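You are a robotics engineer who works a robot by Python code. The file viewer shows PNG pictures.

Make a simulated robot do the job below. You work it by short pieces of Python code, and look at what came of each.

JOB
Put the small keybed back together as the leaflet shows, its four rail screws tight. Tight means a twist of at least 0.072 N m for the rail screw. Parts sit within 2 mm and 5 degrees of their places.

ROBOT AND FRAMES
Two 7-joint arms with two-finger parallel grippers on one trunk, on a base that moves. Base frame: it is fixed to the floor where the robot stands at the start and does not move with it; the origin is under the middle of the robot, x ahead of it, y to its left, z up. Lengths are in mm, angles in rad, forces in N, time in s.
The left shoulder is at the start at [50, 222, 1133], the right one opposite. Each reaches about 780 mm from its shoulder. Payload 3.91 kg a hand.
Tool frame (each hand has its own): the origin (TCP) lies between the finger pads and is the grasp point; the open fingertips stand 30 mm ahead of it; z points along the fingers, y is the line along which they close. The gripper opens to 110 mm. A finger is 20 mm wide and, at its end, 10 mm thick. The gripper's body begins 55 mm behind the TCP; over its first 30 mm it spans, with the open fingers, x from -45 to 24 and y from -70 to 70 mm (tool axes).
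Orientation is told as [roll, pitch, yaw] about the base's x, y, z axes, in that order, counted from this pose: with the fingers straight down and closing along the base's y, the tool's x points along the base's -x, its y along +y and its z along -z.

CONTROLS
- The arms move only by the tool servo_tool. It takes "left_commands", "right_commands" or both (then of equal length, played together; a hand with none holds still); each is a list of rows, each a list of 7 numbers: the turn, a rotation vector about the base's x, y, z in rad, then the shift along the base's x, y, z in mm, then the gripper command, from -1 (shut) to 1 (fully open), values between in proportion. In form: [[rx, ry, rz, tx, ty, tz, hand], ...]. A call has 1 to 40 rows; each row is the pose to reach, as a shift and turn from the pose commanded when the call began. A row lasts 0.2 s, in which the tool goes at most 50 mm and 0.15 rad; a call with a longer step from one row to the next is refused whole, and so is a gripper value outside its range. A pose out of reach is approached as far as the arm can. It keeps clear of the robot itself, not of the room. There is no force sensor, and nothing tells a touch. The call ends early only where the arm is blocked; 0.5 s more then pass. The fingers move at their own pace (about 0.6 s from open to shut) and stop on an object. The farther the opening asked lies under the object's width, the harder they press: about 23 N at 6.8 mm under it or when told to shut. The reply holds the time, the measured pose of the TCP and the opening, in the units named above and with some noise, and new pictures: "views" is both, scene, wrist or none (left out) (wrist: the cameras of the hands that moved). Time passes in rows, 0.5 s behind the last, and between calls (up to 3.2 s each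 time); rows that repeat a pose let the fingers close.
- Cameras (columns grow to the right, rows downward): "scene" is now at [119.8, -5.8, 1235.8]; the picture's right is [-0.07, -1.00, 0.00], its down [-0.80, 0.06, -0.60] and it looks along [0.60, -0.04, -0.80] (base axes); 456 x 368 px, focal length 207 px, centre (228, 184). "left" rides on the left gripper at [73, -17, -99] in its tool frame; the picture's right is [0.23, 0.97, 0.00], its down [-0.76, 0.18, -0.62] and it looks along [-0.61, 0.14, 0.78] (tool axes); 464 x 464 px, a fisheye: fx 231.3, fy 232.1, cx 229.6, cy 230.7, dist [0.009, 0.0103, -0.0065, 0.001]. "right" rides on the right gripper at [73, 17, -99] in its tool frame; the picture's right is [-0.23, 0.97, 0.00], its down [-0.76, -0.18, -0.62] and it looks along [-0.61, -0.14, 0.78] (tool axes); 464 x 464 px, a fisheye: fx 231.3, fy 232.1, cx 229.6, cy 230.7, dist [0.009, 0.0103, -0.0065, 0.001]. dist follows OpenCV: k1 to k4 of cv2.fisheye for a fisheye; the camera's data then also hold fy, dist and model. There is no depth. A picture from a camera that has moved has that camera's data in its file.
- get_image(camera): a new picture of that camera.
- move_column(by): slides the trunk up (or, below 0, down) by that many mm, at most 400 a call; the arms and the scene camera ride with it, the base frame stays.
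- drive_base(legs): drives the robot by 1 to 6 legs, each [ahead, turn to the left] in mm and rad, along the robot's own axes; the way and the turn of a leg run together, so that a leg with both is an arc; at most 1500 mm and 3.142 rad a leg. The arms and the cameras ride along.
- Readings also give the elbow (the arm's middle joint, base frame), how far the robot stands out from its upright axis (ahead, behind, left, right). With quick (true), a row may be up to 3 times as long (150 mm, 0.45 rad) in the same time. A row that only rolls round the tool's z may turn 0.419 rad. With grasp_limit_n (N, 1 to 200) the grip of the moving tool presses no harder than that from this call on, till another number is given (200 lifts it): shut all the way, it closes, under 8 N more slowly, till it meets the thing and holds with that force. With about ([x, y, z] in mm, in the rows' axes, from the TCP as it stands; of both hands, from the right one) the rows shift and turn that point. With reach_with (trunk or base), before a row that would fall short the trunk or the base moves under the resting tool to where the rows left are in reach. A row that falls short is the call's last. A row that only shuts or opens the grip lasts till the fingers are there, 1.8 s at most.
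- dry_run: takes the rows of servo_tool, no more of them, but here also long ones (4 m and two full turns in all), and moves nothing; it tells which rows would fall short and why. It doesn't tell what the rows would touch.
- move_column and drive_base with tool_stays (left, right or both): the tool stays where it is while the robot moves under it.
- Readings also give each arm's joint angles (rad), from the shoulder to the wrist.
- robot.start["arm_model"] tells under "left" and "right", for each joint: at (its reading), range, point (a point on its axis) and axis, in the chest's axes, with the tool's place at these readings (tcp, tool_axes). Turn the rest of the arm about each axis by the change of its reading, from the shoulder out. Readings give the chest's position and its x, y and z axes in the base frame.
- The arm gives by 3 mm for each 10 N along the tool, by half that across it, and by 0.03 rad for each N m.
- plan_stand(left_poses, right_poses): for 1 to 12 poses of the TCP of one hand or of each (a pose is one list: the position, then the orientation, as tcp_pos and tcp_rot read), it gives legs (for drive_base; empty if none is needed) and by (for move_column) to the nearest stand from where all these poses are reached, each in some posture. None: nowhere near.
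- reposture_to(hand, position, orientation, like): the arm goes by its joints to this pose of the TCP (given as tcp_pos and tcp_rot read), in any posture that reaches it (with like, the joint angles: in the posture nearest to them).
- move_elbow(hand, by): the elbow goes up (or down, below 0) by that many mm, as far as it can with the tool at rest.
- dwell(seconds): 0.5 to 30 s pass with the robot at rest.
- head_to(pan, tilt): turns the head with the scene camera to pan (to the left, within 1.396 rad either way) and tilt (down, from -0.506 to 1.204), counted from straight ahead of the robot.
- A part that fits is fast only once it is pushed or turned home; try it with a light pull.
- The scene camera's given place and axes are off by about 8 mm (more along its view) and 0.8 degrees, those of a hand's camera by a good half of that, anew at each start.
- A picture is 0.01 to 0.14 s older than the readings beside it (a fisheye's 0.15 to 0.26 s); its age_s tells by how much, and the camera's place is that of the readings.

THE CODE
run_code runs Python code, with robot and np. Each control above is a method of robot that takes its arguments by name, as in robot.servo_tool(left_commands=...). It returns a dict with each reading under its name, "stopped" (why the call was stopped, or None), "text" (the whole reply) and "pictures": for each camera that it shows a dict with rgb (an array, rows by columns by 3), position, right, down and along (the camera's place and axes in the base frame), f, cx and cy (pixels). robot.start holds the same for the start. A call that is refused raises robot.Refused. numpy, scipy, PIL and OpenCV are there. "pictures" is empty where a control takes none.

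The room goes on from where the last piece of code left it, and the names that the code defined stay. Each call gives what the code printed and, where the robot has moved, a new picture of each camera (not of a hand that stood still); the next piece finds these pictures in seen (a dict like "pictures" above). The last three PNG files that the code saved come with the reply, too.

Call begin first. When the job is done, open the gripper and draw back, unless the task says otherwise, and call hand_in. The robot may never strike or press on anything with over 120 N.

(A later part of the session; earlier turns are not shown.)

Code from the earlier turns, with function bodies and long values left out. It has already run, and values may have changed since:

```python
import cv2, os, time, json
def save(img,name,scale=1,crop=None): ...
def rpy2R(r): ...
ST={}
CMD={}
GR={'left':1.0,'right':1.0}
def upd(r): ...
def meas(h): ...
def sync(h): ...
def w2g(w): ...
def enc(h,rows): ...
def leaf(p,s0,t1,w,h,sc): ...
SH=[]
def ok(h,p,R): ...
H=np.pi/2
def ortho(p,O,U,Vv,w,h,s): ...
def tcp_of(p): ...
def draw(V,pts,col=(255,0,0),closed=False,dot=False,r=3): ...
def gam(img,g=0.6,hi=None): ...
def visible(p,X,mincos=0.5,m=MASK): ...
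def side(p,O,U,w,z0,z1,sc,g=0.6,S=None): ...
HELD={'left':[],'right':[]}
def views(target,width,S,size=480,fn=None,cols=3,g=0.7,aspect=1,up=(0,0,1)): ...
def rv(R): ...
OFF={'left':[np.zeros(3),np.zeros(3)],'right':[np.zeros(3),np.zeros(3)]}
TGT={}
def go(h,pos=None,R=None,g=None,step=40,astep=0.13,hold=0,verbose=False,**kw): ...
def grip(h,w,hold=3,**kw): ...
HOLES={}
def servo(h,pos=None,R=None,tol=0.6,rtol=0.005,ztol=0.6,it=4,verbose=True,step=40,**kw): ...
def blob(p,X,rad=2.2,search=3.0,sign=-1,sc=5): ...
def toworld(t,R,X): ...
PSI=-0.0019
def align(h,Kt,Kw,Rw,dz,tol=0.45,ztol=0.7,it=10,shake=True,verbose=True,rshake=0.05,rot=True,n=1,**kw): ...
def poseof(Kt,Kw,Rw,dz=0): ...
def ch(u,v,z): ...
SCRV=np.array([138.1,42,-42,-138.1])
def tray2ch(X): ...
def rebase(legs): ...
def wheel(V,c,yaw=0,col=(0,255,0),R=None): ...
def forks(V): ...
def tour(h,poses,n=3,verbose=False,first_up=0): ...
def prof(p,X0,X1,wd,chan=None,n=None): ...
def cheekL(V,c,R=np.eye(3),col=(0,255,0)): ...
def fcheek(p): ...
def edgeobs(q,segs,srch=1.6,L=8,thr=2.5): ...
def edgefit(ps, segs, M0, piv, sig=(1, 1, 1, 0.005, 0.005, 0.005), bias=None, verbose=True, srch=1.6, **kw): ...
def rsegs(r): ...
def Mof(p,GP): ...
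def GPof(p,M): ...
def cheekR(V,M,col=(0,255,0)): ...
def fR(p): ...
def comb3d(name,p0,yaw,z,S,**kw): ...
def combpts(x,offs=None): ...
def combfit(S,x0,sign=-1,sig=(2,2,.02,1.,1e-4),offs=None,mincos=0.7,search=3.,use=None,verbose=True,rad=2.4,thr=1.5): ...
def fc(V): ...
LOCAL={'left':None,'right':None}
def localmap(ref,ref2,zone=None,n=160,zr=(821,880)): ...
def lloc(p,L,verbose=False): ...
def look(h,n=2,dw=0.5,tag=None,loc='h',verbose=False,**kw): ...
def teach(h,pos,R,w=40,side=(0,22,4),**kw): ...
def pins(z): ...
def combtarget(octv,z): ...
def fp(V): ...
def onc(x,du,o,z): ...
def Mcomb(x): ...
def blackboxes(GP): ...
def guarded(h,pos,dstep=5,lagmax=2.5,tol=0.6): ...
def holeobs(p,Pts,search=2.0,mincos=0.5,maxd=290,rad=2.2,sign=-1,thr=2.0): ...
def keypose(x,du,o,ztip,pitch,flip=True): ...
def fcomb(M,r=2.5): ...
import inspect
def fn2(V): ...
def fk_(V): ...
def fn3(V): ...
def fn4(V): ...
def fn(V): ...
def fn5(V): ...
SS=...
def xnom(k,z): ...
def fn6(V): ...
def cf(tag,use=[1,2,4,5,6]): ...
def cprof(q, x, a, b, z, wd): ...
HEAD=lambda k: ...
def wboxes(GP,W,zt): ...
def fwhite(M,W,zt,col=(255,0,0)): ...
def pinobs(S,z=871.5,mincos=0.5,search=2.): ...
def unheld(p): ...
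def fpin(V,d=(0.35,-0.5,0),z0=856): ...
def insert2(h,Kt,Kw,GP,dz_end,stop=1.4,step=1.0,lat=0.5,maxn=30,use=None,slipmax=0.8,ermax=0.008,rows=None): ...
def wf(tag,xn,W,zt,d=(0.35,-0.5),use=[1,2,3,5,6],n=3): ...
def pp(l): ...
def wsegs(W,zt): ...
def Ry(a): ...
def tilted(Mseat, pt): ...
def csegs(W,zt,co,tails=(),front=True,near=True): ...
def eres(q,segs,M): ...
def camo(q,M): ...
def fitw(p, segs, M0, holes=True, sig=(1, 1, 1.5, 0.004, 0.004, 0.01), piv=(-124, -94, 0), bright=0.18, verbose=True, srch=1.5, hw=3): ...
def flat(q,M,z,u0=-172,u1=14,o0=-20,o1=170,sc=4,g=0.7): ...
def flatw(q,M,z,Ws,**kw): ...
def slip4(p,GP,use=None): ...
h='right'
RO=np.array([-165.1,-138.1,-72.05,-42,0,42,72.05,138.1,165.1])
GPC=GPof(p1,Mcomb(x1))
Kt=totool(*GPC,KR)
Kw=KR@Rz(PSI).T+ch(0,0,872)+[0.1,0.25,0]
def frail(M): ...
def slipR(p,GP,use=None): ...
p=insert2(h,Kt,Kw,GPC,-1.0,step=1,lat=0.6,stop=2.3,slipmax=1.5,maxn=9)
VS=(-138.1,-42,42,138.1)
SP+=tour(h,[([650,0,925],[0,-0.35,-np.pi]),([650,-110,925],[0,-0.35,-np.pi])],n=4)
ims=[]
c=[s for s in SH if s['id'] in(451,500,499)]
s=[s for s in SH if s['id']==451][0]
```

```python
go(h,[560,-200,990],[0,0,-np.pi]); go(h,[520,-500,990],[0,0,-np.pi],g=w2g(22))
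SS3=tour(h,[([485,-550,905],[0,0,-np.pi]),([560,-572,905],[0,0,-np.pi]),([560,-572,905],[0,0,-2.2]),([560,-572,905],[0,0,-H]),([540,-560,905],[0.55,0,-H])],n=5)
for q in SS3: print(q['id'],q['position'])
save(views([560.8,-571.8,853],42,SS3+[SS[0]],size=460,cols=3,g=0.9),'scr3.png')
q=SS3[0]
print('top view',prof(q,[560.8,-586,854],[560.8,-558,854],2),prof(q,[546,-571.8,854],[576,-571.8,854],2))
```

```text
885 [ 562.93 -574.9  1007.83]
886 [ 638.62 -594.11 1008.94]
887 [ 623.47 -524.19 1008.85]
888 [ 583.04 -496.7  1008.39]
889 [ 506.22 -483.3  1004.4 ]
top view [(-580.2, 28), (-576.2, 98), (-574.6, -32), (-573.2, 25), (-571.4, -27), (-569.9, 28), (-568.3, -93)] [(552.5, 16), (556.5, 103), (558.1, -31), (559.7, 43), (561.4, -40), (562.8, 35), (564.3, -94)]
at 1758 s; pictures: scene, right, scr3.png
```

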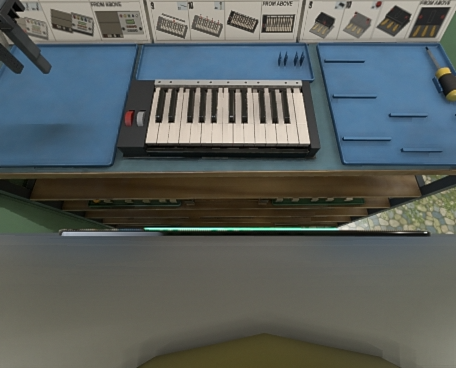

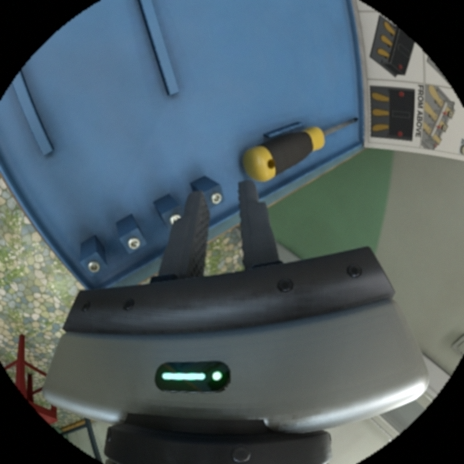

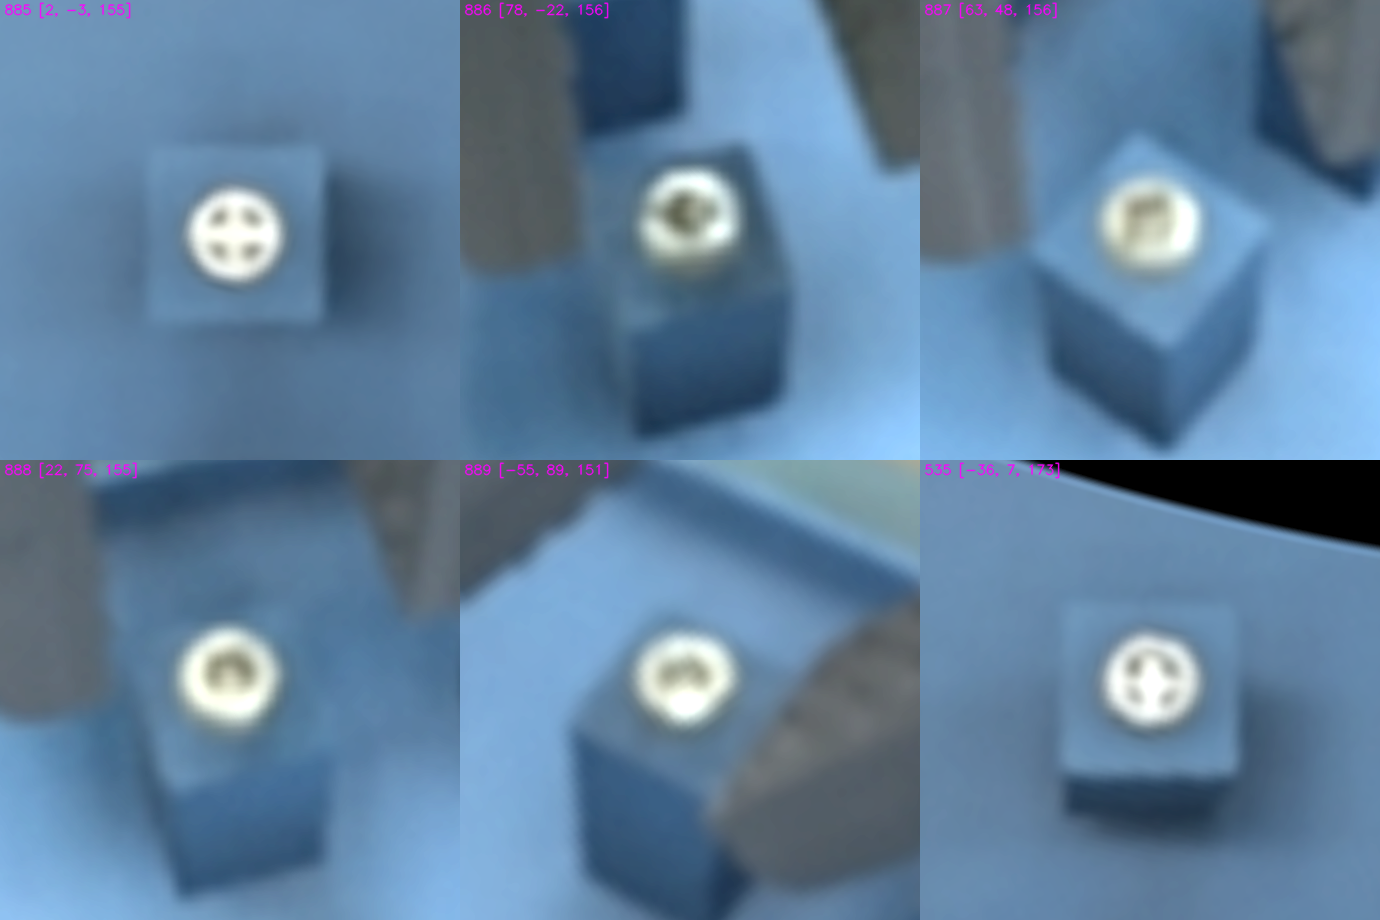

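```python
go(h,[540,-500,985],[0,0,-H]); go(h,[600,-200,980],[0,0,-H])
def rollrange(h,pos,y0,lo,hi,st=0.35):
    out=[]
    for end in(lo,hi):
        ys=np.arange(y0,end,st*np.sign(end-y0)); rows=[(np.array(pos,float),rpy2R([0,0,y]),GR[h]) for y in ys]
        t=robot.dry_run(**{h+'_commands':enc(h,rows)})['text']; out.append((ys.round(2)[-1],t[:150]))
    return out
for v in SCRV[::-1]:
    X=ch(0,v,0); print(v,ok(h,[X[0],X[1],905],[0,0,-H])[1][:120],ok(h,[X[0],X[1],945],[0,0,-H])[0])
    print('    ',rollrange(h,[X[0],X[1],905],-H,-4.6,1.3))
print(ST['right_joints'] if 'right_joints' in ST else list(ST.keys()))
print([(j['range'],np.round(j['axis'],2)) for j in robot.start['arm_model']['right']['joints']] if 'joints' in robot.start['arm_model']['right'] else robot.start['arm_model']['right'])
```

```text
-138.1 every row is in reach True
     [(np.float64(-4.37), 'every row is in reach'), (np.float64(1.23), 'right hand would fall short: row 8, 9 (row 8: joint 7 at its end (1 is at the shoulder); short by 0.0 mm and 0.087 rad; another posture of the arm rea')]
-42.0 every row is in reach True
     [(np.float64(-4.37), 'every row is in reach'), (np.float64(1.23), 'right hand would fall short: row 9 (row 9: joint 7 at its end (1 is at the shoulder); short by 0.0 mm and 0.332 rad; another posture of the arm reache')]
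42.0 every row is in reach True
     [(np.float64(-4.37), 'every row is in reach'), (np.float64(1.23), 'right hand would fall short: row 9 (row 9: joint 7 at its end (1 is at the shoulder); short by 0.0 mm and 0.314 rad; another posture of the arm reache')]
138.1 right hand would fall short: row 1 (row 1: joint 2 at its end (1 is at the shoulder); short by 21.0 mm and 0.0 rad; no c False
     [(np.float64(-4.37), 'right hand would fall short: row 1, 2, 3, 4, 5, 6, 7, 8, 9 (row 1: joint 2 at its end (1 is at the shoulder); short by 21.0 mm and 0.0 rad; no clear p'), (np.float64(1.23), 'right hand would fall short: row 1, 2, 3, 4, 5, 6, 7, 8, 9 (row 1: joint 2 at its end (1 is at the shoulder); short by 21.0 mm and 0.0 rad; no clear p')]
['stopped', 'time_s', 'left_tcp_pos', 'left_tcp_rot', 'left_width', 'left_joint angles', 'left_elbow', 'right_tcp_pos', 'right_tcp_rot', 'right_width', 'right_joint angles', 'right_elbow', 'trunk travel left (down, up)', 'robot x, y, heading', 'stands out', 'chest position', 'chest axes', 'head pan, tilt', 'arm_model', "left joints allow a turn about the tool's z of", 'stopped in leg 1', "right joints allow a turn about the tool's z of"]
{'at': [-0.38764, 2.42025, 0.62814, 1.89019, -0.81402, 1.40237, -2.45323], 'range': [[-1.15192, 2.96706], [-0.40143, 2.56563], [-2.56563, 2.56563], [0.03491, 2.51327], [-2.86234, 2.86234], [-2.00713, 2.00713], [-3.00197, 3.00197]], 'point': [[50.0, -157.8, 0.0], [50.0, -222.2, 0.0], [75.3, -281.2, 62.1], [152.4, -410.0, 208.0], [233.6, -362.0, 206.1], [382.7, -239.4, 173.3], [382.7, -239.4, 118.3]], 'axis': [[0.0, -1.0, 0.0], [-0.9258, 0.0, 0.3779], [0.2838, -0.6604, 0.6952], [-0.3421, 0.6076, 0.7168], [0.7614, 0.6263, -0.1675], [-0.6352, 0.7723, 0.0], [0.0001, 0.0, -1.0]], 'slides': [False, False, False,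 False, False, False, False], 'tcp': [382.7, -239.4, -16.7], 'tool_axes': [[-1.0, 0.0, -0.0001], [0.0, 1.0, 0.0], [0.0001, 0.0, -1.0]]}
at 1761 s; pictures: scene, right
```

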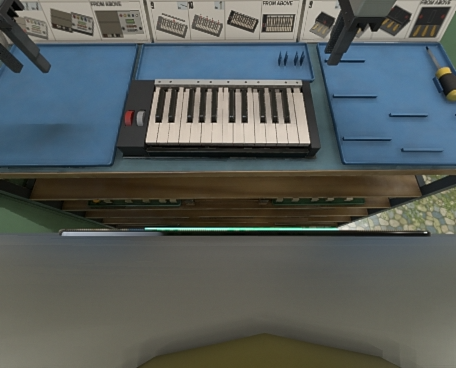

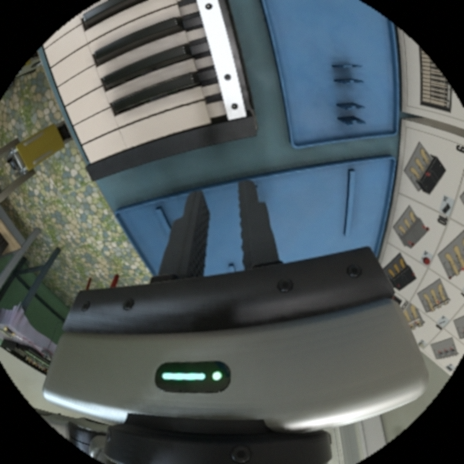

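```python
print(ST["right joints allow a turn about the tool's z of"])
HOLES.clear(); HOLES['none']=np.array([[0,0,0.]])
RS=rpy2R([0,0,-H])
def teachhole(h,v,R=None):
    R=RS if R is None else R
    X=ch(0.35,v,872.2); L=teach(h,X+[0,0,30+28+8],R,w=12,side=(-20,0,6),zone=lambda X:436<X[0]<700 and -260<X[1]<260)
    q=L['ref']; o=[]
    for vv in (165.1,138.1,72.05,42,0,-42,-72.05,-138.1,-165.1):
        Y=ch(0.35,vv,872.2)
        if abs(vv) in(138.1,42) and visible(q,Y,0.5):
            b=blob(q,Y,2.6,2.5,-1)
            if b is not None: print('   hole',vv,(b[0]-Y)[:2].round(2),'q %.1f r %.2f'%(b[1],b[2]))
            if vv==v and b is not None: L['hole']=b[0]
    return L
LS4=teachhole(h,-138.1)
q=LS4['ref']
save(views(ch(0,-138.1,872),60,[q,SH[-2]],size=500,cols=2,fn=lambda V:draw(V,LS4['hole']+2.7*np.c_[np.cos(np.linspace(0,6.29,20)),np.sin(np.linspace(0,6.29,20)),np.zeros(20)])),'hole4.png')
go(h,[580,-300,990],RS); go(h,[560.6,-572,960],RS,g=w2g(12))
p=servo(h,[560.6,-572,893],RS,step=12)
q=look(h,n=4,dw=0.5); b=blob(q,[560.6,-572,853.9],4.0,3,1); print(b, tcp_of(q)[0])
save(views([560.6,-572,855],42,[q],size=500,cols=1,g=0.9),'s1.png')
```

```text
[3.665, -2.269]
  local map 45 z [841.75 865.82 867.05 873.66 875.78]
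   hole -42 [0.39 0.17] q 58.3 r 2.60
   hole -138.1 [0.29 0.75] q 23.0 r 2.54
  servo right 4 at [ 561.22 -571.8   892.94] e [ 0.62  0.2  -0.06] [-2.3 -1.  -0.9] n 0
None [ 561.19 -571.84  892.94]
at 1777 s; pictures: scene, right, hole4.png, s1.png
```

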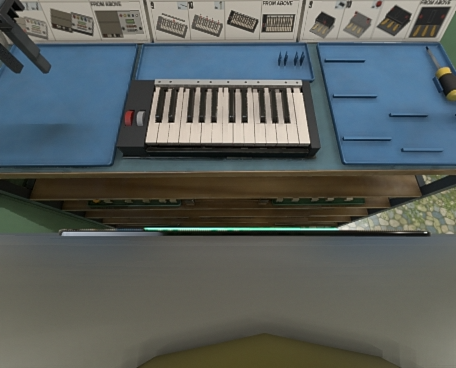

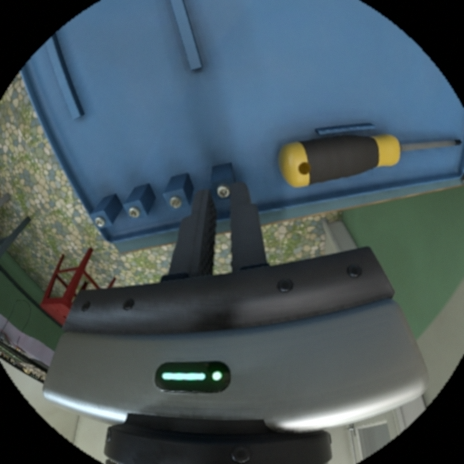

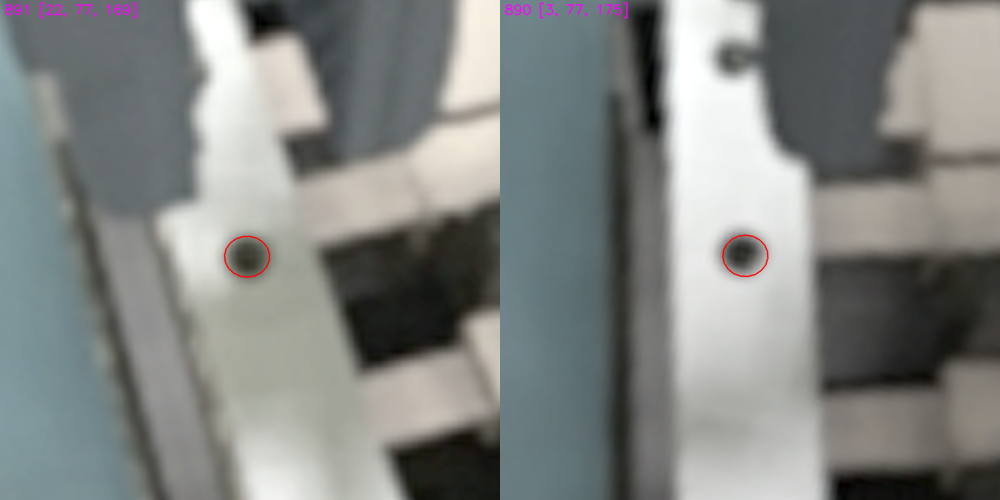

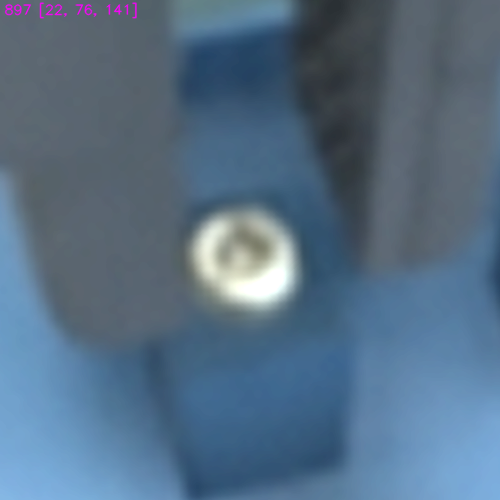

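```python
def headc(q,X,sc=8,n=8,thr=None):
    X=np.array(X,float); im=ortho(q,X+[n,n,0],[0,-1,0],[-1,0,0],2*n+1/sc,2*n+1/sc,sc).astype(np.float32)
    g=im[...,0]; vv,uu=np.mgrid[:g.shape[0],:g.shape[1]]; r=np.hypot(uu-n*sc,vv-n*sc)
    hi=np.percentile(g[r<3.6*sc],70); lo=np.percentile(g[(r>5.8*sc)&(r<7.5*sc)],50)
    m=((g>lo+0.42*(hi-lo))&(r<6.5*sc)).astype(np.uint8); cs,_=cv2.findContours(m,cv2.RETR_EXTERNAL,cv2.CHAIN_APPROX_NONE)
    pts=np.vstack([c for c in cs if cv2.contourArea(c)>2*sc*sc]); hull=cv2.convexHull(pts); mo=cv2.moments(hull)
    return X+[n-mo['m01']/mo['m00']/sc,n-mo['m10']/mo['m00']/sc,0],2*np.sqrt(mo['m00']/np.pi)/sc
print(headc(q,[560.6,-572,854.2]),[headc(s,[560.6,-572,854.2])[0].round(2).tolist() for s in SS3])
def touchdown(h,zmin,step=1.0,stop=1.6,n0=3,verbose=True,fn=None):
    L=[]
    while TGT[h][0][2]>zmin:
        go(h,TGT[h][0]+[0,0,-step]); p=look(h,n=1,dw=0.5); t,R=tcp_of(p); L.append((TGT[h][0][2],t[2]))
        base=np.median([b-a for a,b in L[:n0]]); lag=t[2]-TGT[h][0][2]-base
        if verbose: print('  z cmd %.1f at %.2f lag %.2f'%(L[-1][0],t[2],lag),t[:2].round(2),'' if fn is None else fn(p))
        if len(L)>n0 and lag>stop: return p,t[2]
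    return p,None
go(h,[560.6,-572,889],step=2)
p,zt=touchdown(h,879,fn=lambda p:(headc(p,[560.8,-572,854.2])[0][:2]-tcp_of(p)[0][:2]).round(2)); print(zt)
save(views([560.6,-572,855],42,[p],size=500,cols=1,g=0.9),'s1.png')
```

```text
(array([ 561.18, -571.66,  854.2 ]), np.float64(9.120761992144354)) [[560.45, -572.25, 854.2], [559.81, -571.63, 854.2], [560.49, -571.82, 854.2], [560.76, -572.67, 854.2], [561.58, -572.21, 854.2]]
  z cmd 888.0 at 887.63 lag 0.00 [ 560.66 -572.13] [ 0.01 -0.33]
  z cmd 887.0 at 886.00 lag -0.31 [ 561.27 -572.19] [0.23 0.32]
  z cmd 886.0 at 885.46 lag 0.00 [ 560.36 -571.34] [ 0.21 -1.22]
  z cmd 885.0 at 884.43 lag -0.03 [ 561.01 -571.17] [ 0.46 -1.1 ]
  z cmd 884.0 at 882.88 lag -0.59 [ 560.69 -571.5 ] [ 0.41 -1.17]
  z cmd 883.0 at 882.95 lag 0.48 [ 560.69 -571.5 ] [ 0.39 -1.12]
  z cmd 882.0 at 882.00 lag 0.54 [ 559.78 -571.81] [ 1.15 -0.01]
  z cmd 881.0 at 881.97 lag 1.50 [ 559.97 -571.96] [ 0.83 -0.73]
  z cmd 880.0 at 882.07 lag 2.60 [ 560.09 -571.92] [ 1.25 -0.1 ]
882.0686092300136
at 1786 s; pictures: scene, right, s1.png
```

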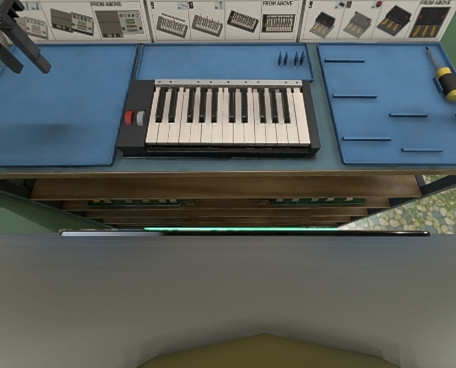

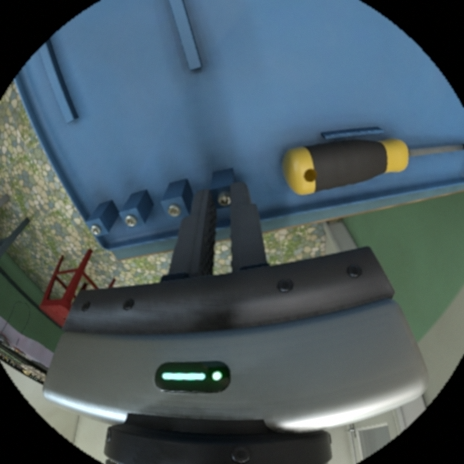

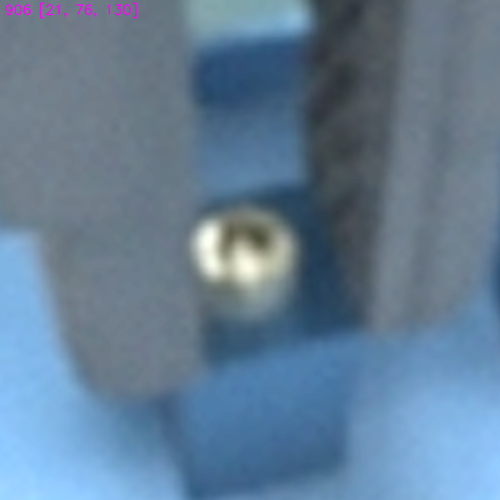

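```python
go(h,[561.3,-572,882.7],step=1.5)
for i in range(5):
    p=look(h,n=2,dw=0.6); t=tcp_of(p)[0]; d=headc(p,[560.8,-572,854.2])[0][:2]-t[:2]; print(t,d)
    if abs(d[0])<0.6 and 882.05<t[2]<882.75: break
    go(h,TGT[h][0]+[d[0]*0.7*(abs(d[0])>0.6),0,np.clip(882.35-t[2],-0.6,0.6)])
grip(h,0,hold=6)
p1=look(h,n=3,dw=0.5); t1=tcp_of(p1)[0]; print(t1,headc(p1,[560.8,-572,854.2])[0][:2]-t1[:2])
go(h,TGT[h][0]+[0,0,14],step=2); p2=look(h,n=4,dw=0.6); print(ST[h+'_width'])
go(h,TGT[h][0]+[0,0,24],step=3); p3=look(h,n=4,dw=0.6); print(ST[h+'_width'],tcp_of(p3)[0])
save(np.hstack([views(tcp_of(s)[0]+[0,0,-42],50,[s],size=460,cols=1,g=0.9) for s in(p1,p2,p3)]),'s2.png')
```

```text
[ 561.38 -571.23  881.83] [-0.06  0.04]
[ 560.96 -571.91  881.93] [-0.1  -0.03]
[ 561.03 -571.61  883.29] [-0.25 -0.13]
[ 560.87 -571.65  882.04] [-0.09  0.09]
[ 560.89 -571.65  882.07] [0.06 0.  ]
  grip right asked 0 reads 8.2
[ 560.87 -571.65  882.11] [0.47 1.36]
8.2
8.2 [ 561.09 -572.94  920.57]
at 1798 s; pictures: scene, right, s2.png
```

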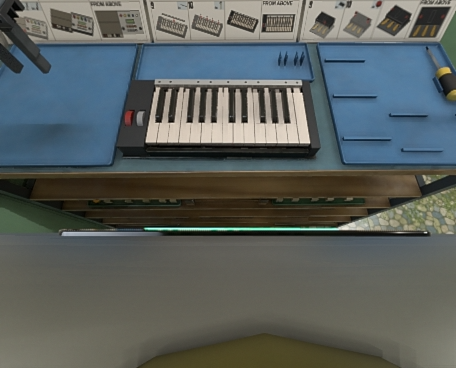

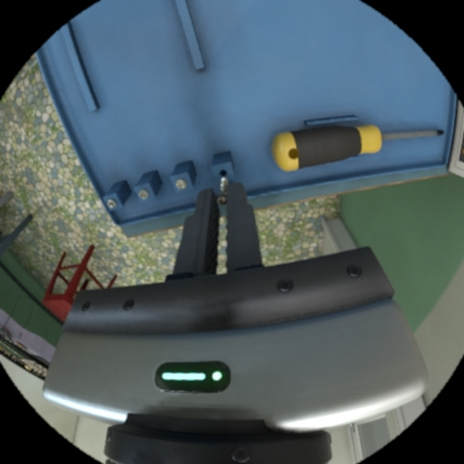

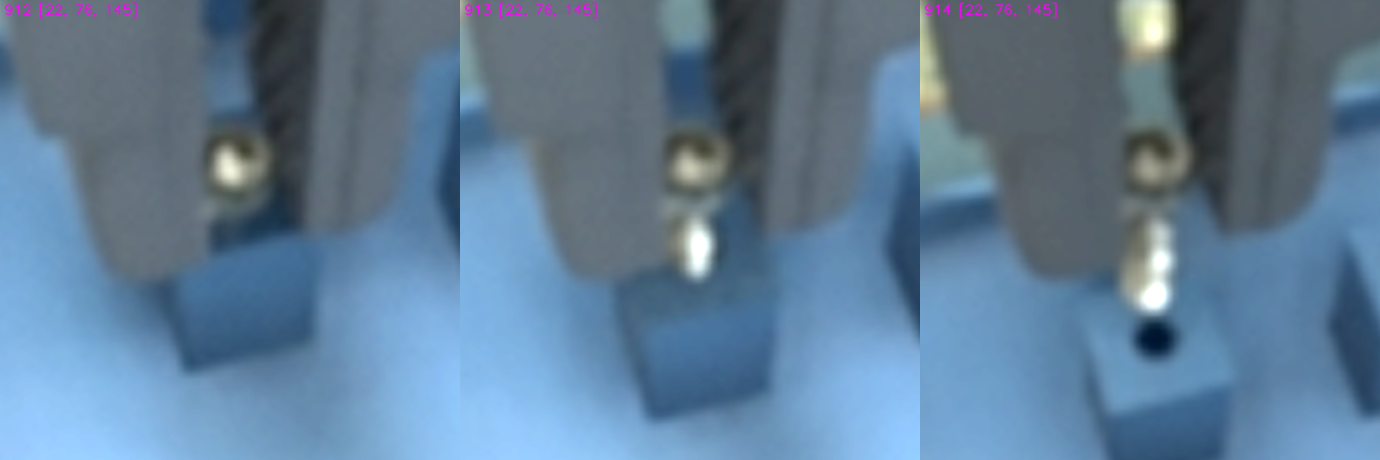

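```python
go(h,TGT[h][0]+[0,0,80],step=15); go(h,[520,-300,1050],RS,step=30)
print(seen['scene']['position'])
for P_ in([400,-40,1250],[420,-40,1250],[440,-40,1240],[420,-80,1220],[450,-60,1200],[470,-60,1180]):
    print(P_,ok(h,P_,RS)[1][:140])
```

```text
[ 210.6    0.5 1246.9]
[400, -40, 1250] right hand would fall short: row 1 (row 1: the arm would meet the robot's body; short by 45.0 mm and 0.0 rad; the last pose is in reach with
[420, -40, 1250] right hand would fall short: row 1 (row 1: the arm would meet the robot's body; short by 13.0 mm and 0.0 rad; the last pose is in reach with
[440, -40, 1240] every row is in reach
[420, -80, 1220] every row is in reach
[450, -60, 1200] every row is in reach
[470, -60, 1180] every row is in reach
at 1803 s; pictures: scene, right
```

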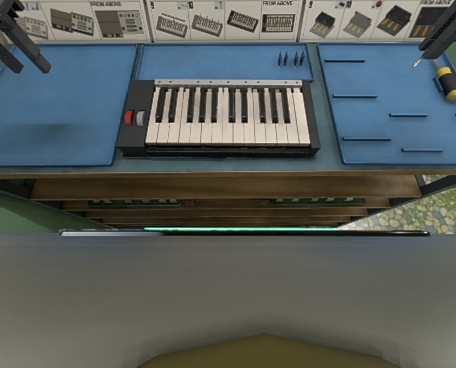

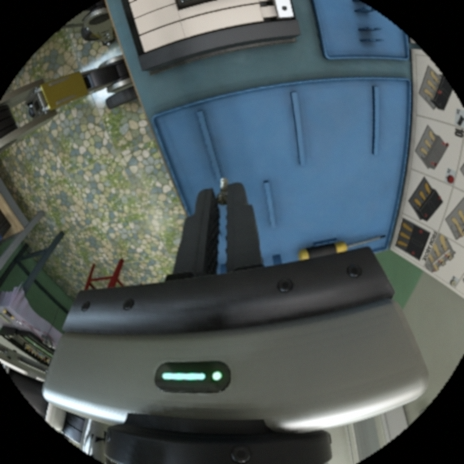

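```python
print(ST['head pan, tilt'])
r=upd(robot.head_to(pan=0.0,tilt=0.0))
save(r['pictures']['scene']['rgb'],'up.png',2)
```

```text
[-0.002, 1.199]
at 1805 s; pictures: scene, up.png
```

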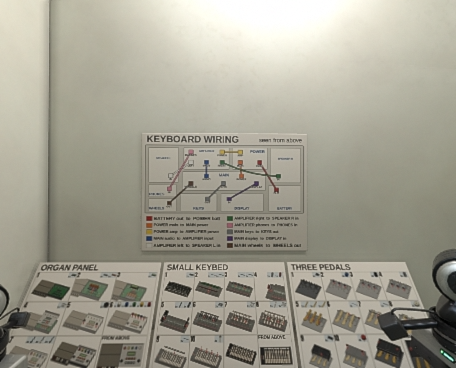

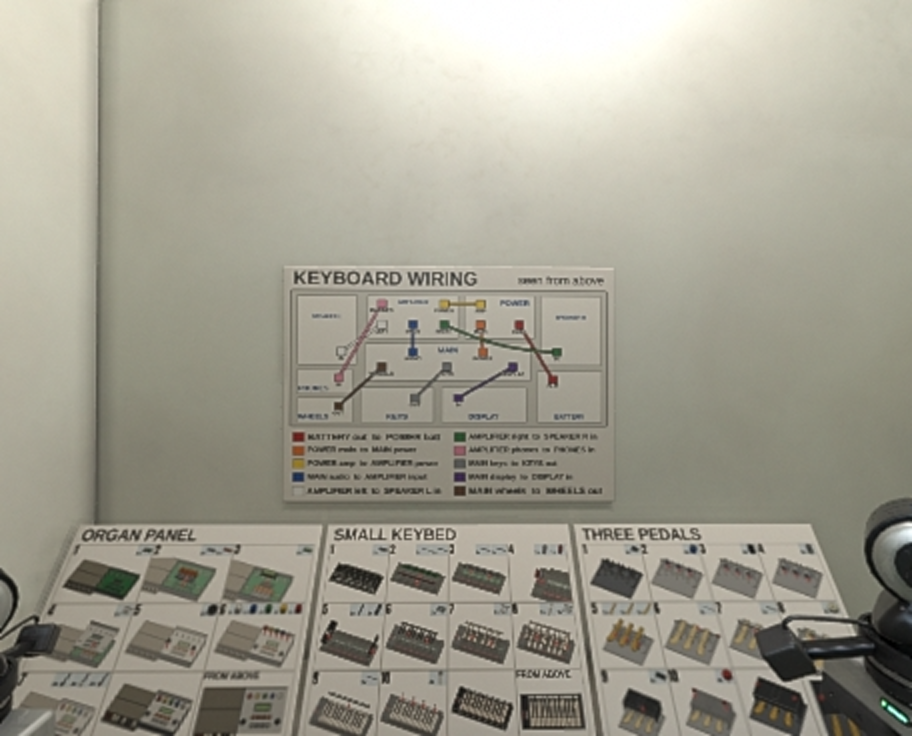

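```python
upd(robot.head_to(pan=-0.2,tilt=0.85))
go(h,[470,-150,1150],RS,step=30); go(h,[420,-80,1220],RS,step=25)
def sshot(n=6):
    upd(robot.dwell(seconds=0.6)); ps=[robot.get_image(camera='scene')['pictures']['scene'] for _ in range(n)]
    p=dict(ps[-1]); p['rgb']=np.round(np.mean([q['rgb'] for q in ps],0)).astype(np.uint8); p['name']='scene'; p['id']=0; return p
s=sshot(); q=look(h,n=4,dw=0.5); t,R=tcp_of(q); print(s['position'],t)
# picture flattened on the vertical plane through the screw, across the view
d=t-s['position']; U=np.array([d[1],-d[0],0]); U/=np.linalg.norm(U)
im=ortho(s,t-25*U+[0,0,-10],U,[0,0,-1],50,60,12); save(np.hstack([im,cv2.resize(s['rgb'],(892,720))]),'screw_side.png')
```

```text
[ 234.2  -16.4 1271.9] [ 421.11  -79.39 1218.96]
at 1811 s; pictures: scene, right, screw_side.png
```

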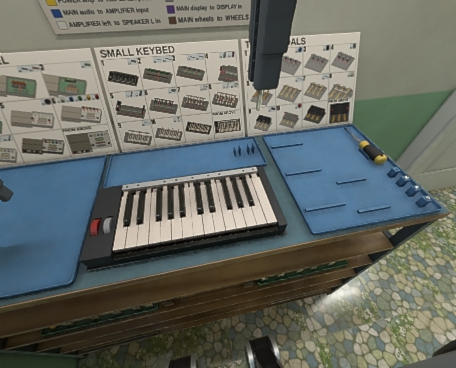

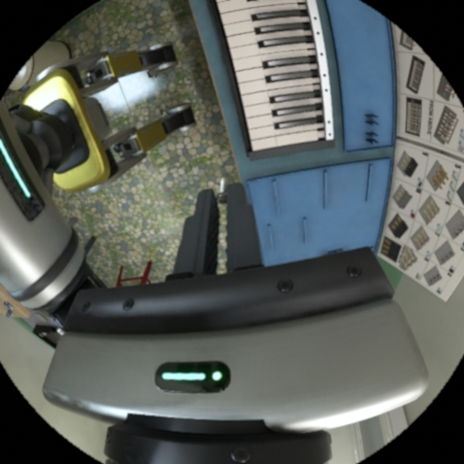

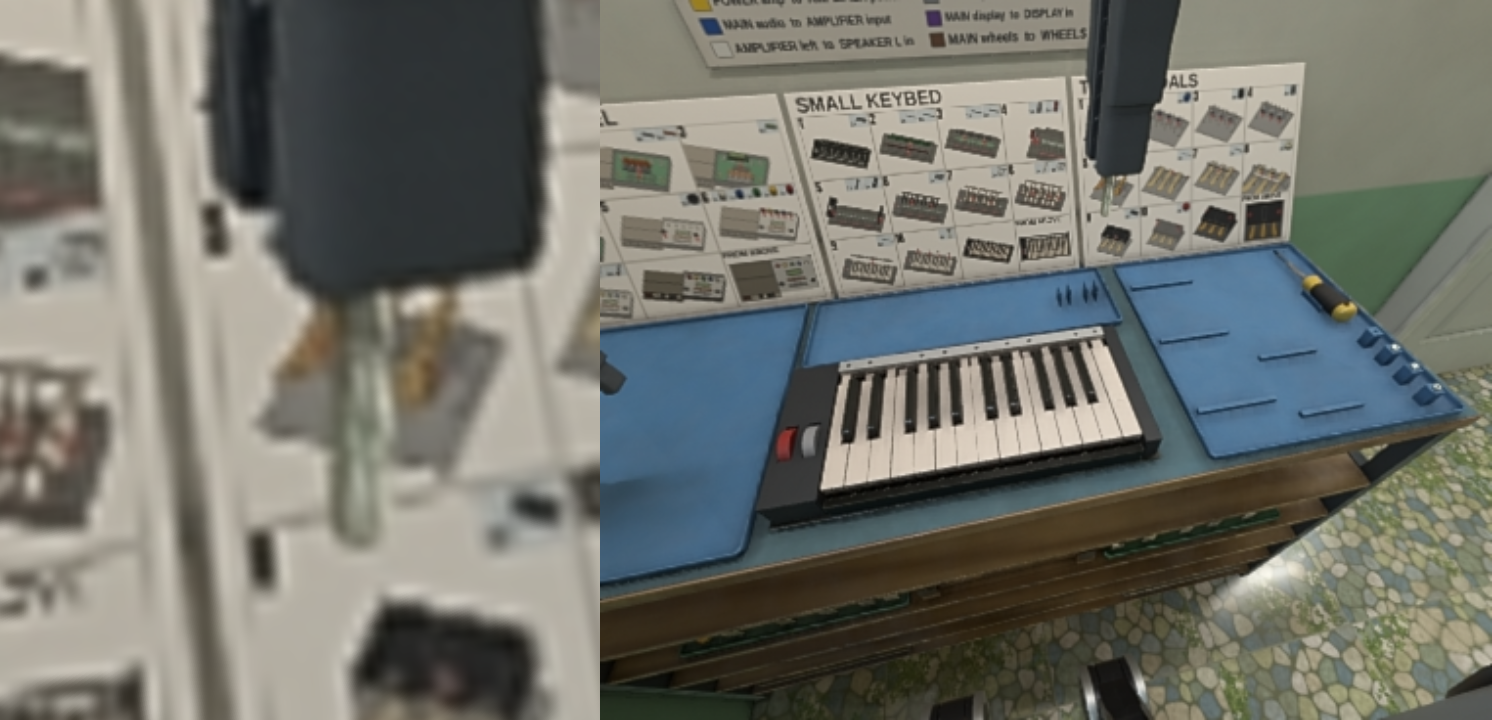

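```python
upd(robot.head_to(pan=-0.5,tilt=0.8))
P_=np.array([395,-200,1235.]); s=sshot(1); d=P_-s['position']; ya=np.arctan2(d[1],d[0]); print(ok(h,P_,[0,0,-H+ya]),ok(h,P_,[0,0,-3*H+ya]),ya)
ims=[];SV_=[]
for yy in(-H+ya,-3*H+ya):
    if yy<-3.5: go(h,P_,[0,0,-np.pi+ya])
    go(h,P_,[0,0,yy],step=25); s=sshot(8); q=look(h,n=4,dw=0.5); t,R=tcp_of(q)
    d=t-s['position']; U=np.array([d[1],-d[0],0]); U/=np.linalg.norm(U); print(np.linalg.norm(d),U,R[:,0],R[:,2])
    im=ortho(s,t-25*U+[0,0,5],U,[0,0,-1],50,75,12); ims.append(im); SV_.append((s,q,t,R,U))
save(np.hstack(ims),'screw_side.png')
```

```text
(True, 'every row is in reach') (True, 'every row is in reach') -0.7598887887467065
235.34016934002153 [-0.69 -0.72  0.  ] [0.69 0.73 0.  ] [-0.  0. -1.]
236.18306918068043 [-0.69 -0.72  0.  ] [-0.49 -0.87 -0.01] [ 0.    0.01 -1.  ]
at 1822 s; pictures: scene, right, screw_side.png
```

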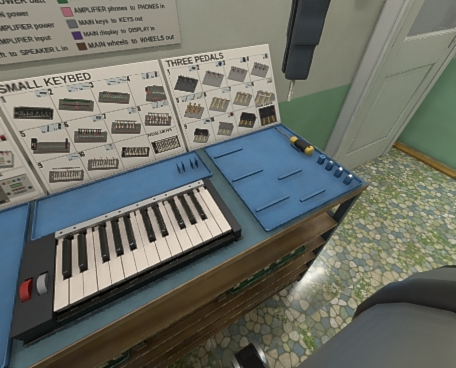

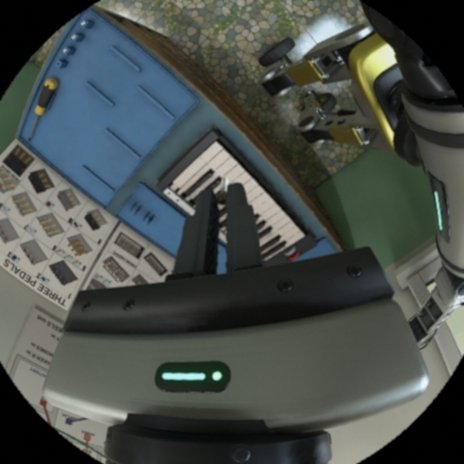

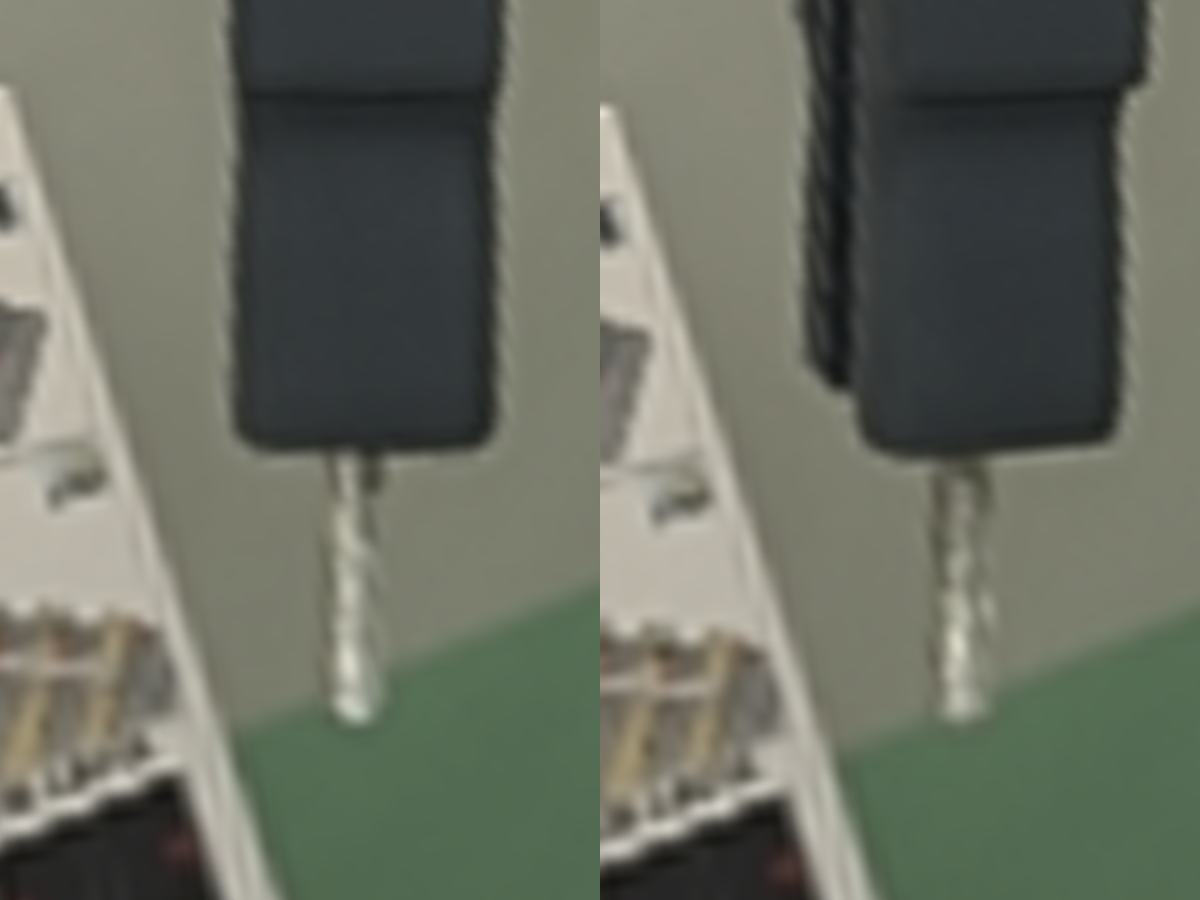

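```python
sync(h); OFF[h]=[np.zeros(3),np.zeros(3)]; TGT[h]=(CMD[h][0].copy(),CMD[h][1].copy())
go(h,P_,[0,0,-np.pi]); go(h,[450,-180,1150],[0,0,-2.2],step=30); go(h,[600,-135,1000],RS,step=30)
print(np.array(ST[h+'_tcp_pos'])-CMD[h][0],rv(meas(h)[1]@CMD[h][1].T))
upd(robot.head_to(pan=0.0,tilt=1.15))
LOCAL[h]=LS4; hole=LS4['hole'].copy()
Kt=np.array([[0.55,0,56.]]); Kw=hole[None]
go(h,poseof(Kt,Kw,RS,30),RS,step=15); go(h,poseof(Kt,Kw,RS,7),RS,step=5)
p=align(h,Kt,Kw,RS,7,tol=0.35,it=12)
def circ(X,r): a=np.linspace(0,6.29,24); return np.array(X)+r*np.c_[np.cos(a),np.sin(a),0*a]
def fscrew(p,Kt,hole):
    t,R=tcp_of(p); T=toworld(t,R,Kt)[0]
    def f(V):
        draw(V,circ(hole,2.7),(255,0,0)); draw(V,circ(T,2.0),(0,255,0)); draw(V,circ(T+[0,0,29],4.0),(0,255,0))
    return f
p=look(h,n=5,dw=0.5)
save(views(hole+[0,0,12],40,[p],size=600,cols=1,fn=fscrew(p,Kt,hole),g=0.8),'s_hover.png')
```

```text
[-0.4  1.   0.4] [-0. -0. -0.]
  align 0 mean [-0.87  1.64  0.18] lat 1.86 latr 0.00 zspread 0.00 er [ 0.2 -1.4 -4.5] n (None, 41, 0.1)
  align 1 mean [0.16 0.73 0.19] lat 0.75 latr 0.00 zspread 0.00 er [-0.1 -1.6 -4.5] n (None, 41, 0.12)
  align 2 mean [ 0.13 -0.32  0.19] lat 0.34 latr 0.00 zspread 0.00 er [-0.2 -1.6 -4.5] n (None, 42, 0.13)
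at 1837 s; pictures: scene, right, s_hover.png
```

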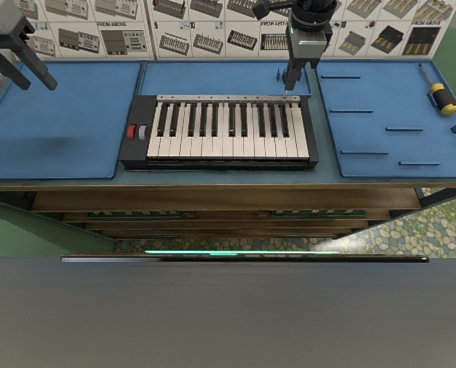

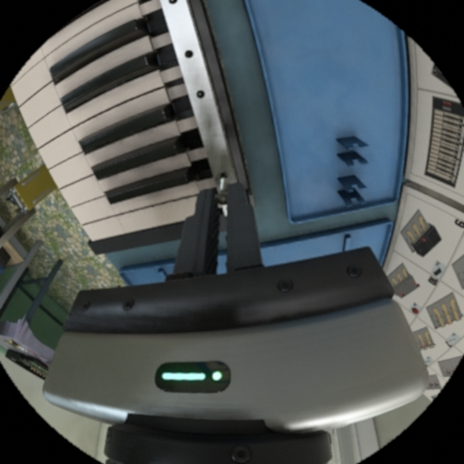

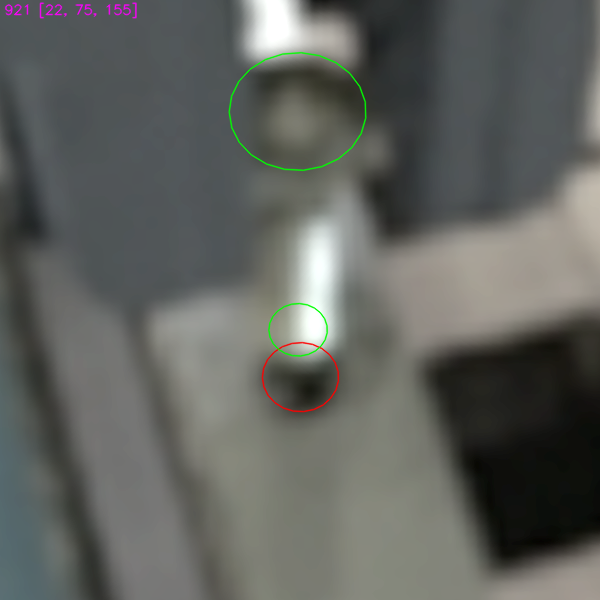

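```python
slip=lambda p,GP,use=None:(np.zeros(2),0)
p=insert2(h,Kt,Kw,None,-3,step=1,lat=0.55,stop=1.6)
p=look(h,n=4,dw=0.5)
save(np.hstack([views(hole+[0,0,10],40,[p],size=600,cols=1,fn=fscrew(p,Kt,hole),g=0.8),views(tcp_of(p3)[0]+[0,0,-44],40,[p3],size=600,cols=1,fn=fscrew(p3,Kt,[560.8,-571.8,852]),g=0.8)]),'s_ins.png')
```

```text
ins [ 0.24 -0.68  5.68] lat 0.72 lag -0.32 er [ 0.2 -1.6 -4.1] slip [0. 0.] 0 (None, 43, 0.15)
  ins [ 0.18 -0.56  4.72] lat 0.59 lag -0.28 er [-0.6 -1.7 -4.2] slip [0. 0.] 0 (None, 43, 0.13)
  ins [ 0.18 -0.53  3.58] lat 0.56 lag -0.42 er [ 0.6 -1.5 -4. ] slip [0. 0.] 0 (None, 43, 0.18)
  ins [ 0.17 -0.46  2.67] lat 0.49 lag -0.33 er [-0.2 -1.6 -4.2] slip [0. 0.] 0 (None, 42, 0.17)
  ins [ 0.12 -0.45  1.67] lat 0.47 lag -0.33 er [-0.1 -1.7 -4.5] slip [0. 0.] 0 (None, 39, 0.19)
  ins [ 0.11 -0.41  0.6 ] lat 0.43 lag -0.40 er [-0.7 -1.4 -4.4] slip [0. 0.] 0 (None, 40, 0.22)
  ins [ 0.1  -0.35 -0.5 ] lat 0.37 lag -0.50 er [-0.1 -1.2 -4.3] slip [0. 0.] 0 (None, 42, 0.2)
  ins [ 0.1  -0.31 -1.51] lat 0.33 lag -0.51 er [-0.1 -2.  -4.2] slip [0. 0.] 0 (None, 40, 0.21)
  ins [ 0.09 -0.27 -2.53] lat 0.28 lag -0.53 er [-0.3 -1.6 -4.1] slip [0. 0.] 0 (None, 41, 0.21)
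  reached
at 1847 s; pictures: scene, right, s_ins.png
```

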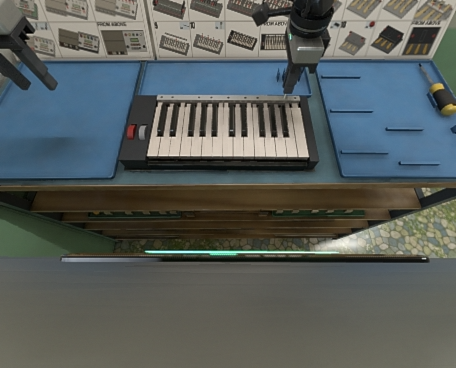

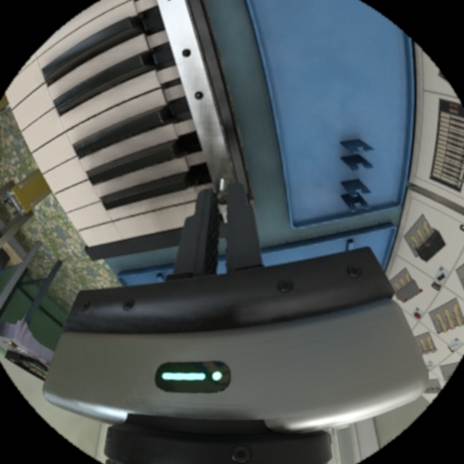

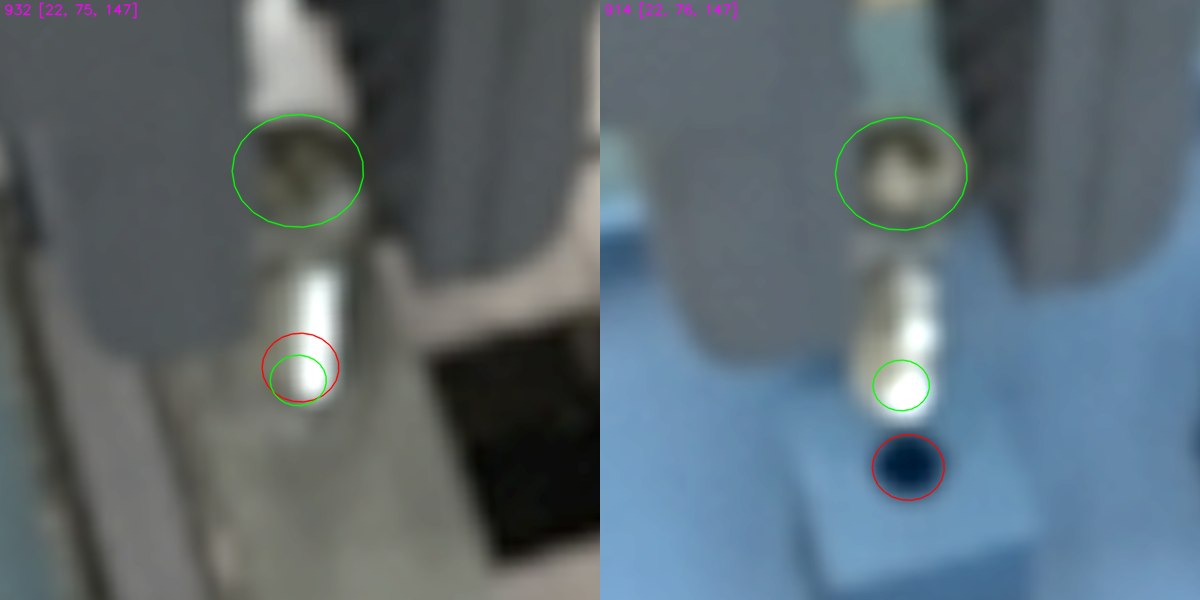

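```python
p=insert2(h,Kt,Kw,None,-23,step=1,lat=0.55,stop=1.3)
p=look(h,n=4,dw=0.5)
save(views(hole+[0,0,4],40,[p],size=600,cols=1,fn=fscrew(p,Kt,hole),g=0.8),'s_ins.png')
```

```text
ins [ 0.07 -0.3  -3.54] lat 0.30 lag -0.54 er [ 0.  -1.6 -4.3] slip [0. 0.] 0 (None, 42, 0.19)
  ins [ 0.65  0.78 -4.64] lat 1.02 lag -0.64 er [-0.2 -0.3 -4.2] slip [0. 0.] 0 (None, 40, 0.28)
  ins [-0.18 -0.27 -4.59] lat 0.32 lag 0.41 er [ 0.3 -1.5 -4.5] slip [0. 0.] 0 (None, 40, 0.28)
  ins [-0.27 -0.25 -6.66] lat 0.37 lag -0.66 er [-0.6 -2.1 -4.4] slip [0. 0.] 0 (None, 39, 0.26)
  ins [-0.27  0.72 -7.61] lat 0.77 lag -0.61 er [-0.  -2.2 -4.6] slip [0. 0.] 0 (None, 41, 0.31)
  ins [-0.25 -0.23 -8.7 ] lat 0.34 lag -0.70 er [-0.1 -2.1 -4.6] slip [0. 0.] 0 (None, 41, 0.31)
  ins [-0.27 -0.12 -9.12] lat 0.30 lag -0.12 er [-0.1 -2.2 -4.3] slip [0. 0.] 0 (None, 41, 0.32)
  ins [ -0.33  -0.17 -10.74] lat 0.37 lag -0.74 er [-0.5 -1.3 -3.9] slip [0. 0.] 0 (None, 41, 0.35)
  ins [ -0.31  -0.18 -10.7 ] lat 0.36 lag 0.30 er [-0.6 -1.4 -4. ] slip [0. 0.] 0 (None, 41, 0.35)
  ins [ -0.22  -0.25 -12.06] lat 0.33 lag -0.06 er [-0.3 -1.7 -4.5] slip [0. 0.] 0 (None, 41, 0.35)
  ins [ -0.29  -0.98 -13.01] lat 1.02 lag -0.01 er [ 0.  -1.8 -4.3] slip [0. 0.] 0 (None, 41, 0.39)
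  ins [ -0.31  -0.14 -14.14] lat 0.34 lag -0.14 er [-0.6 -1.8 -4.4] slip [0. 0.] 0 (None, 42, 0.46)
  ins [ -0.37  -0.04 -15.09] lat 0.38 lag -0.09 er [-0.4 -1.4 -4.3] slip [0. 0.] 0 (None, 38, 0.4)
  ins [ -0.37  -0.02 -16.08] lat 0.37 lag -0.08 er [-0.6 -1.8 -4.4] slip [0. 0.] 0 (None, 40, 0.37)
  ins [ -0.33  -0.73 -16.05] lat 0.80 lag 0.95 er [ 0.  -1.9 -3.6] slip [0. 0.] 0 (None, 41, 0.49)
  ins [ -0.32   0.09 -17.48] lat 0.33 lag 0.52 er [-0.3 -1.8 -4.1] slip [0. 0.] 0 (None, 39, 0.48)
  ins [ -0.36   0.27 -18.8 ] lat 0.45 lag 0.20 er [-0.2 -2.2 -4.2] slip [0. 0.] 0 (None, 37, 0.51)
  ins [ -0.4    0.29 -19.94] lat 0.50 lag 0.06 er [ 0.3 -1.8 -4. ] slip [0. 0.] 0 (None, 37, 0.5)
  ins [ -0.47   0.32 -21.06] lat 0.57 lag -0.06 er [-0.  -1.5 -3.9] slip [0. 0.] 0 (None, 34, 0.54)
  ins [ -0.02  -0.29 -22.13] lat 0.29 lag -0.13 er [-1.3 -1.2 -3.8] slip [0. 0.] 0 0
  ins [ -0.26   0.06 -23.2 ] lat 0.26 lag -0.20 er [-0.3 -0.3 -4.8] slip [0. 0.] 0 0
  reached
at 1869 s; pictures: scene, right, s_ins.png
```

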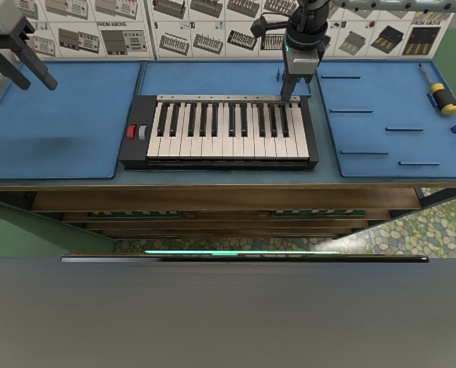

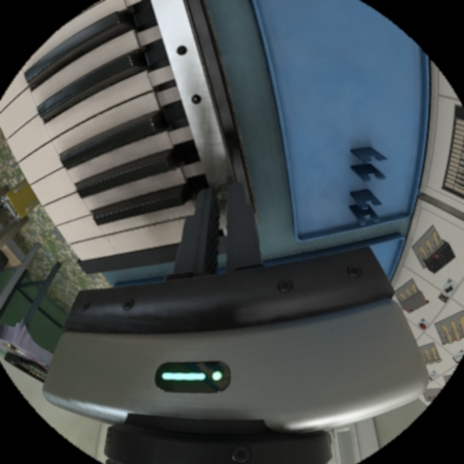

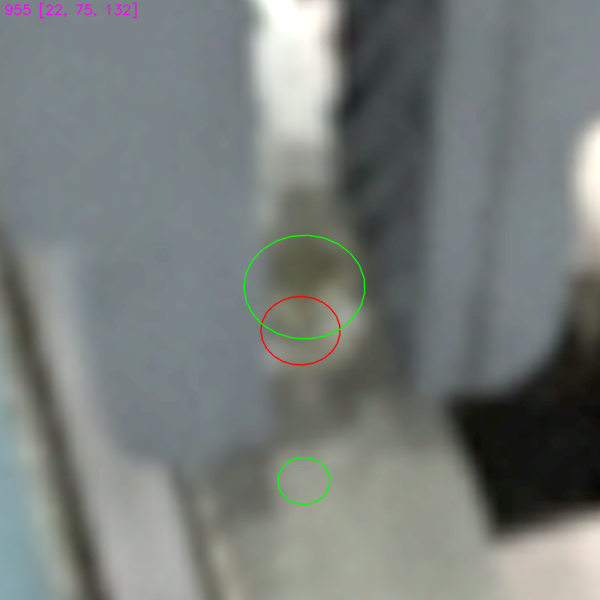

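```python
LOCAL[h]=None
print(tcp_of(p)[0],TGT[h][0])
for i in range(5):
    go(h,TGT[h][0]+[0,0,-0.8]); p=look(h,n=2,dw=0.5); t,R=tcp_of(p); lag=t[2]-TGT[h][0][2]; print('tips above rail %.2f lag %.2f'%(t[2]-30-872.2,lag),t[:2].round(2),ST[h+'_width'])
    if lag>1.3: break
save(views(hole+[0,0,3],40,[p],size=600,cols=1,g=0.7),'s_ins.png')
```

```text
[ 620.11 -130.51  905.  ] [ 620.39 -130.58  905.2 ]
tips above rail 2.79 lag 0.59 [ 620.31 -130.66] 8.1
tips above rail 2.78 lag 1.38 [ 620.29 -130.66] 8.1
at 1870 s; pictures: scene, s_ins.png
```

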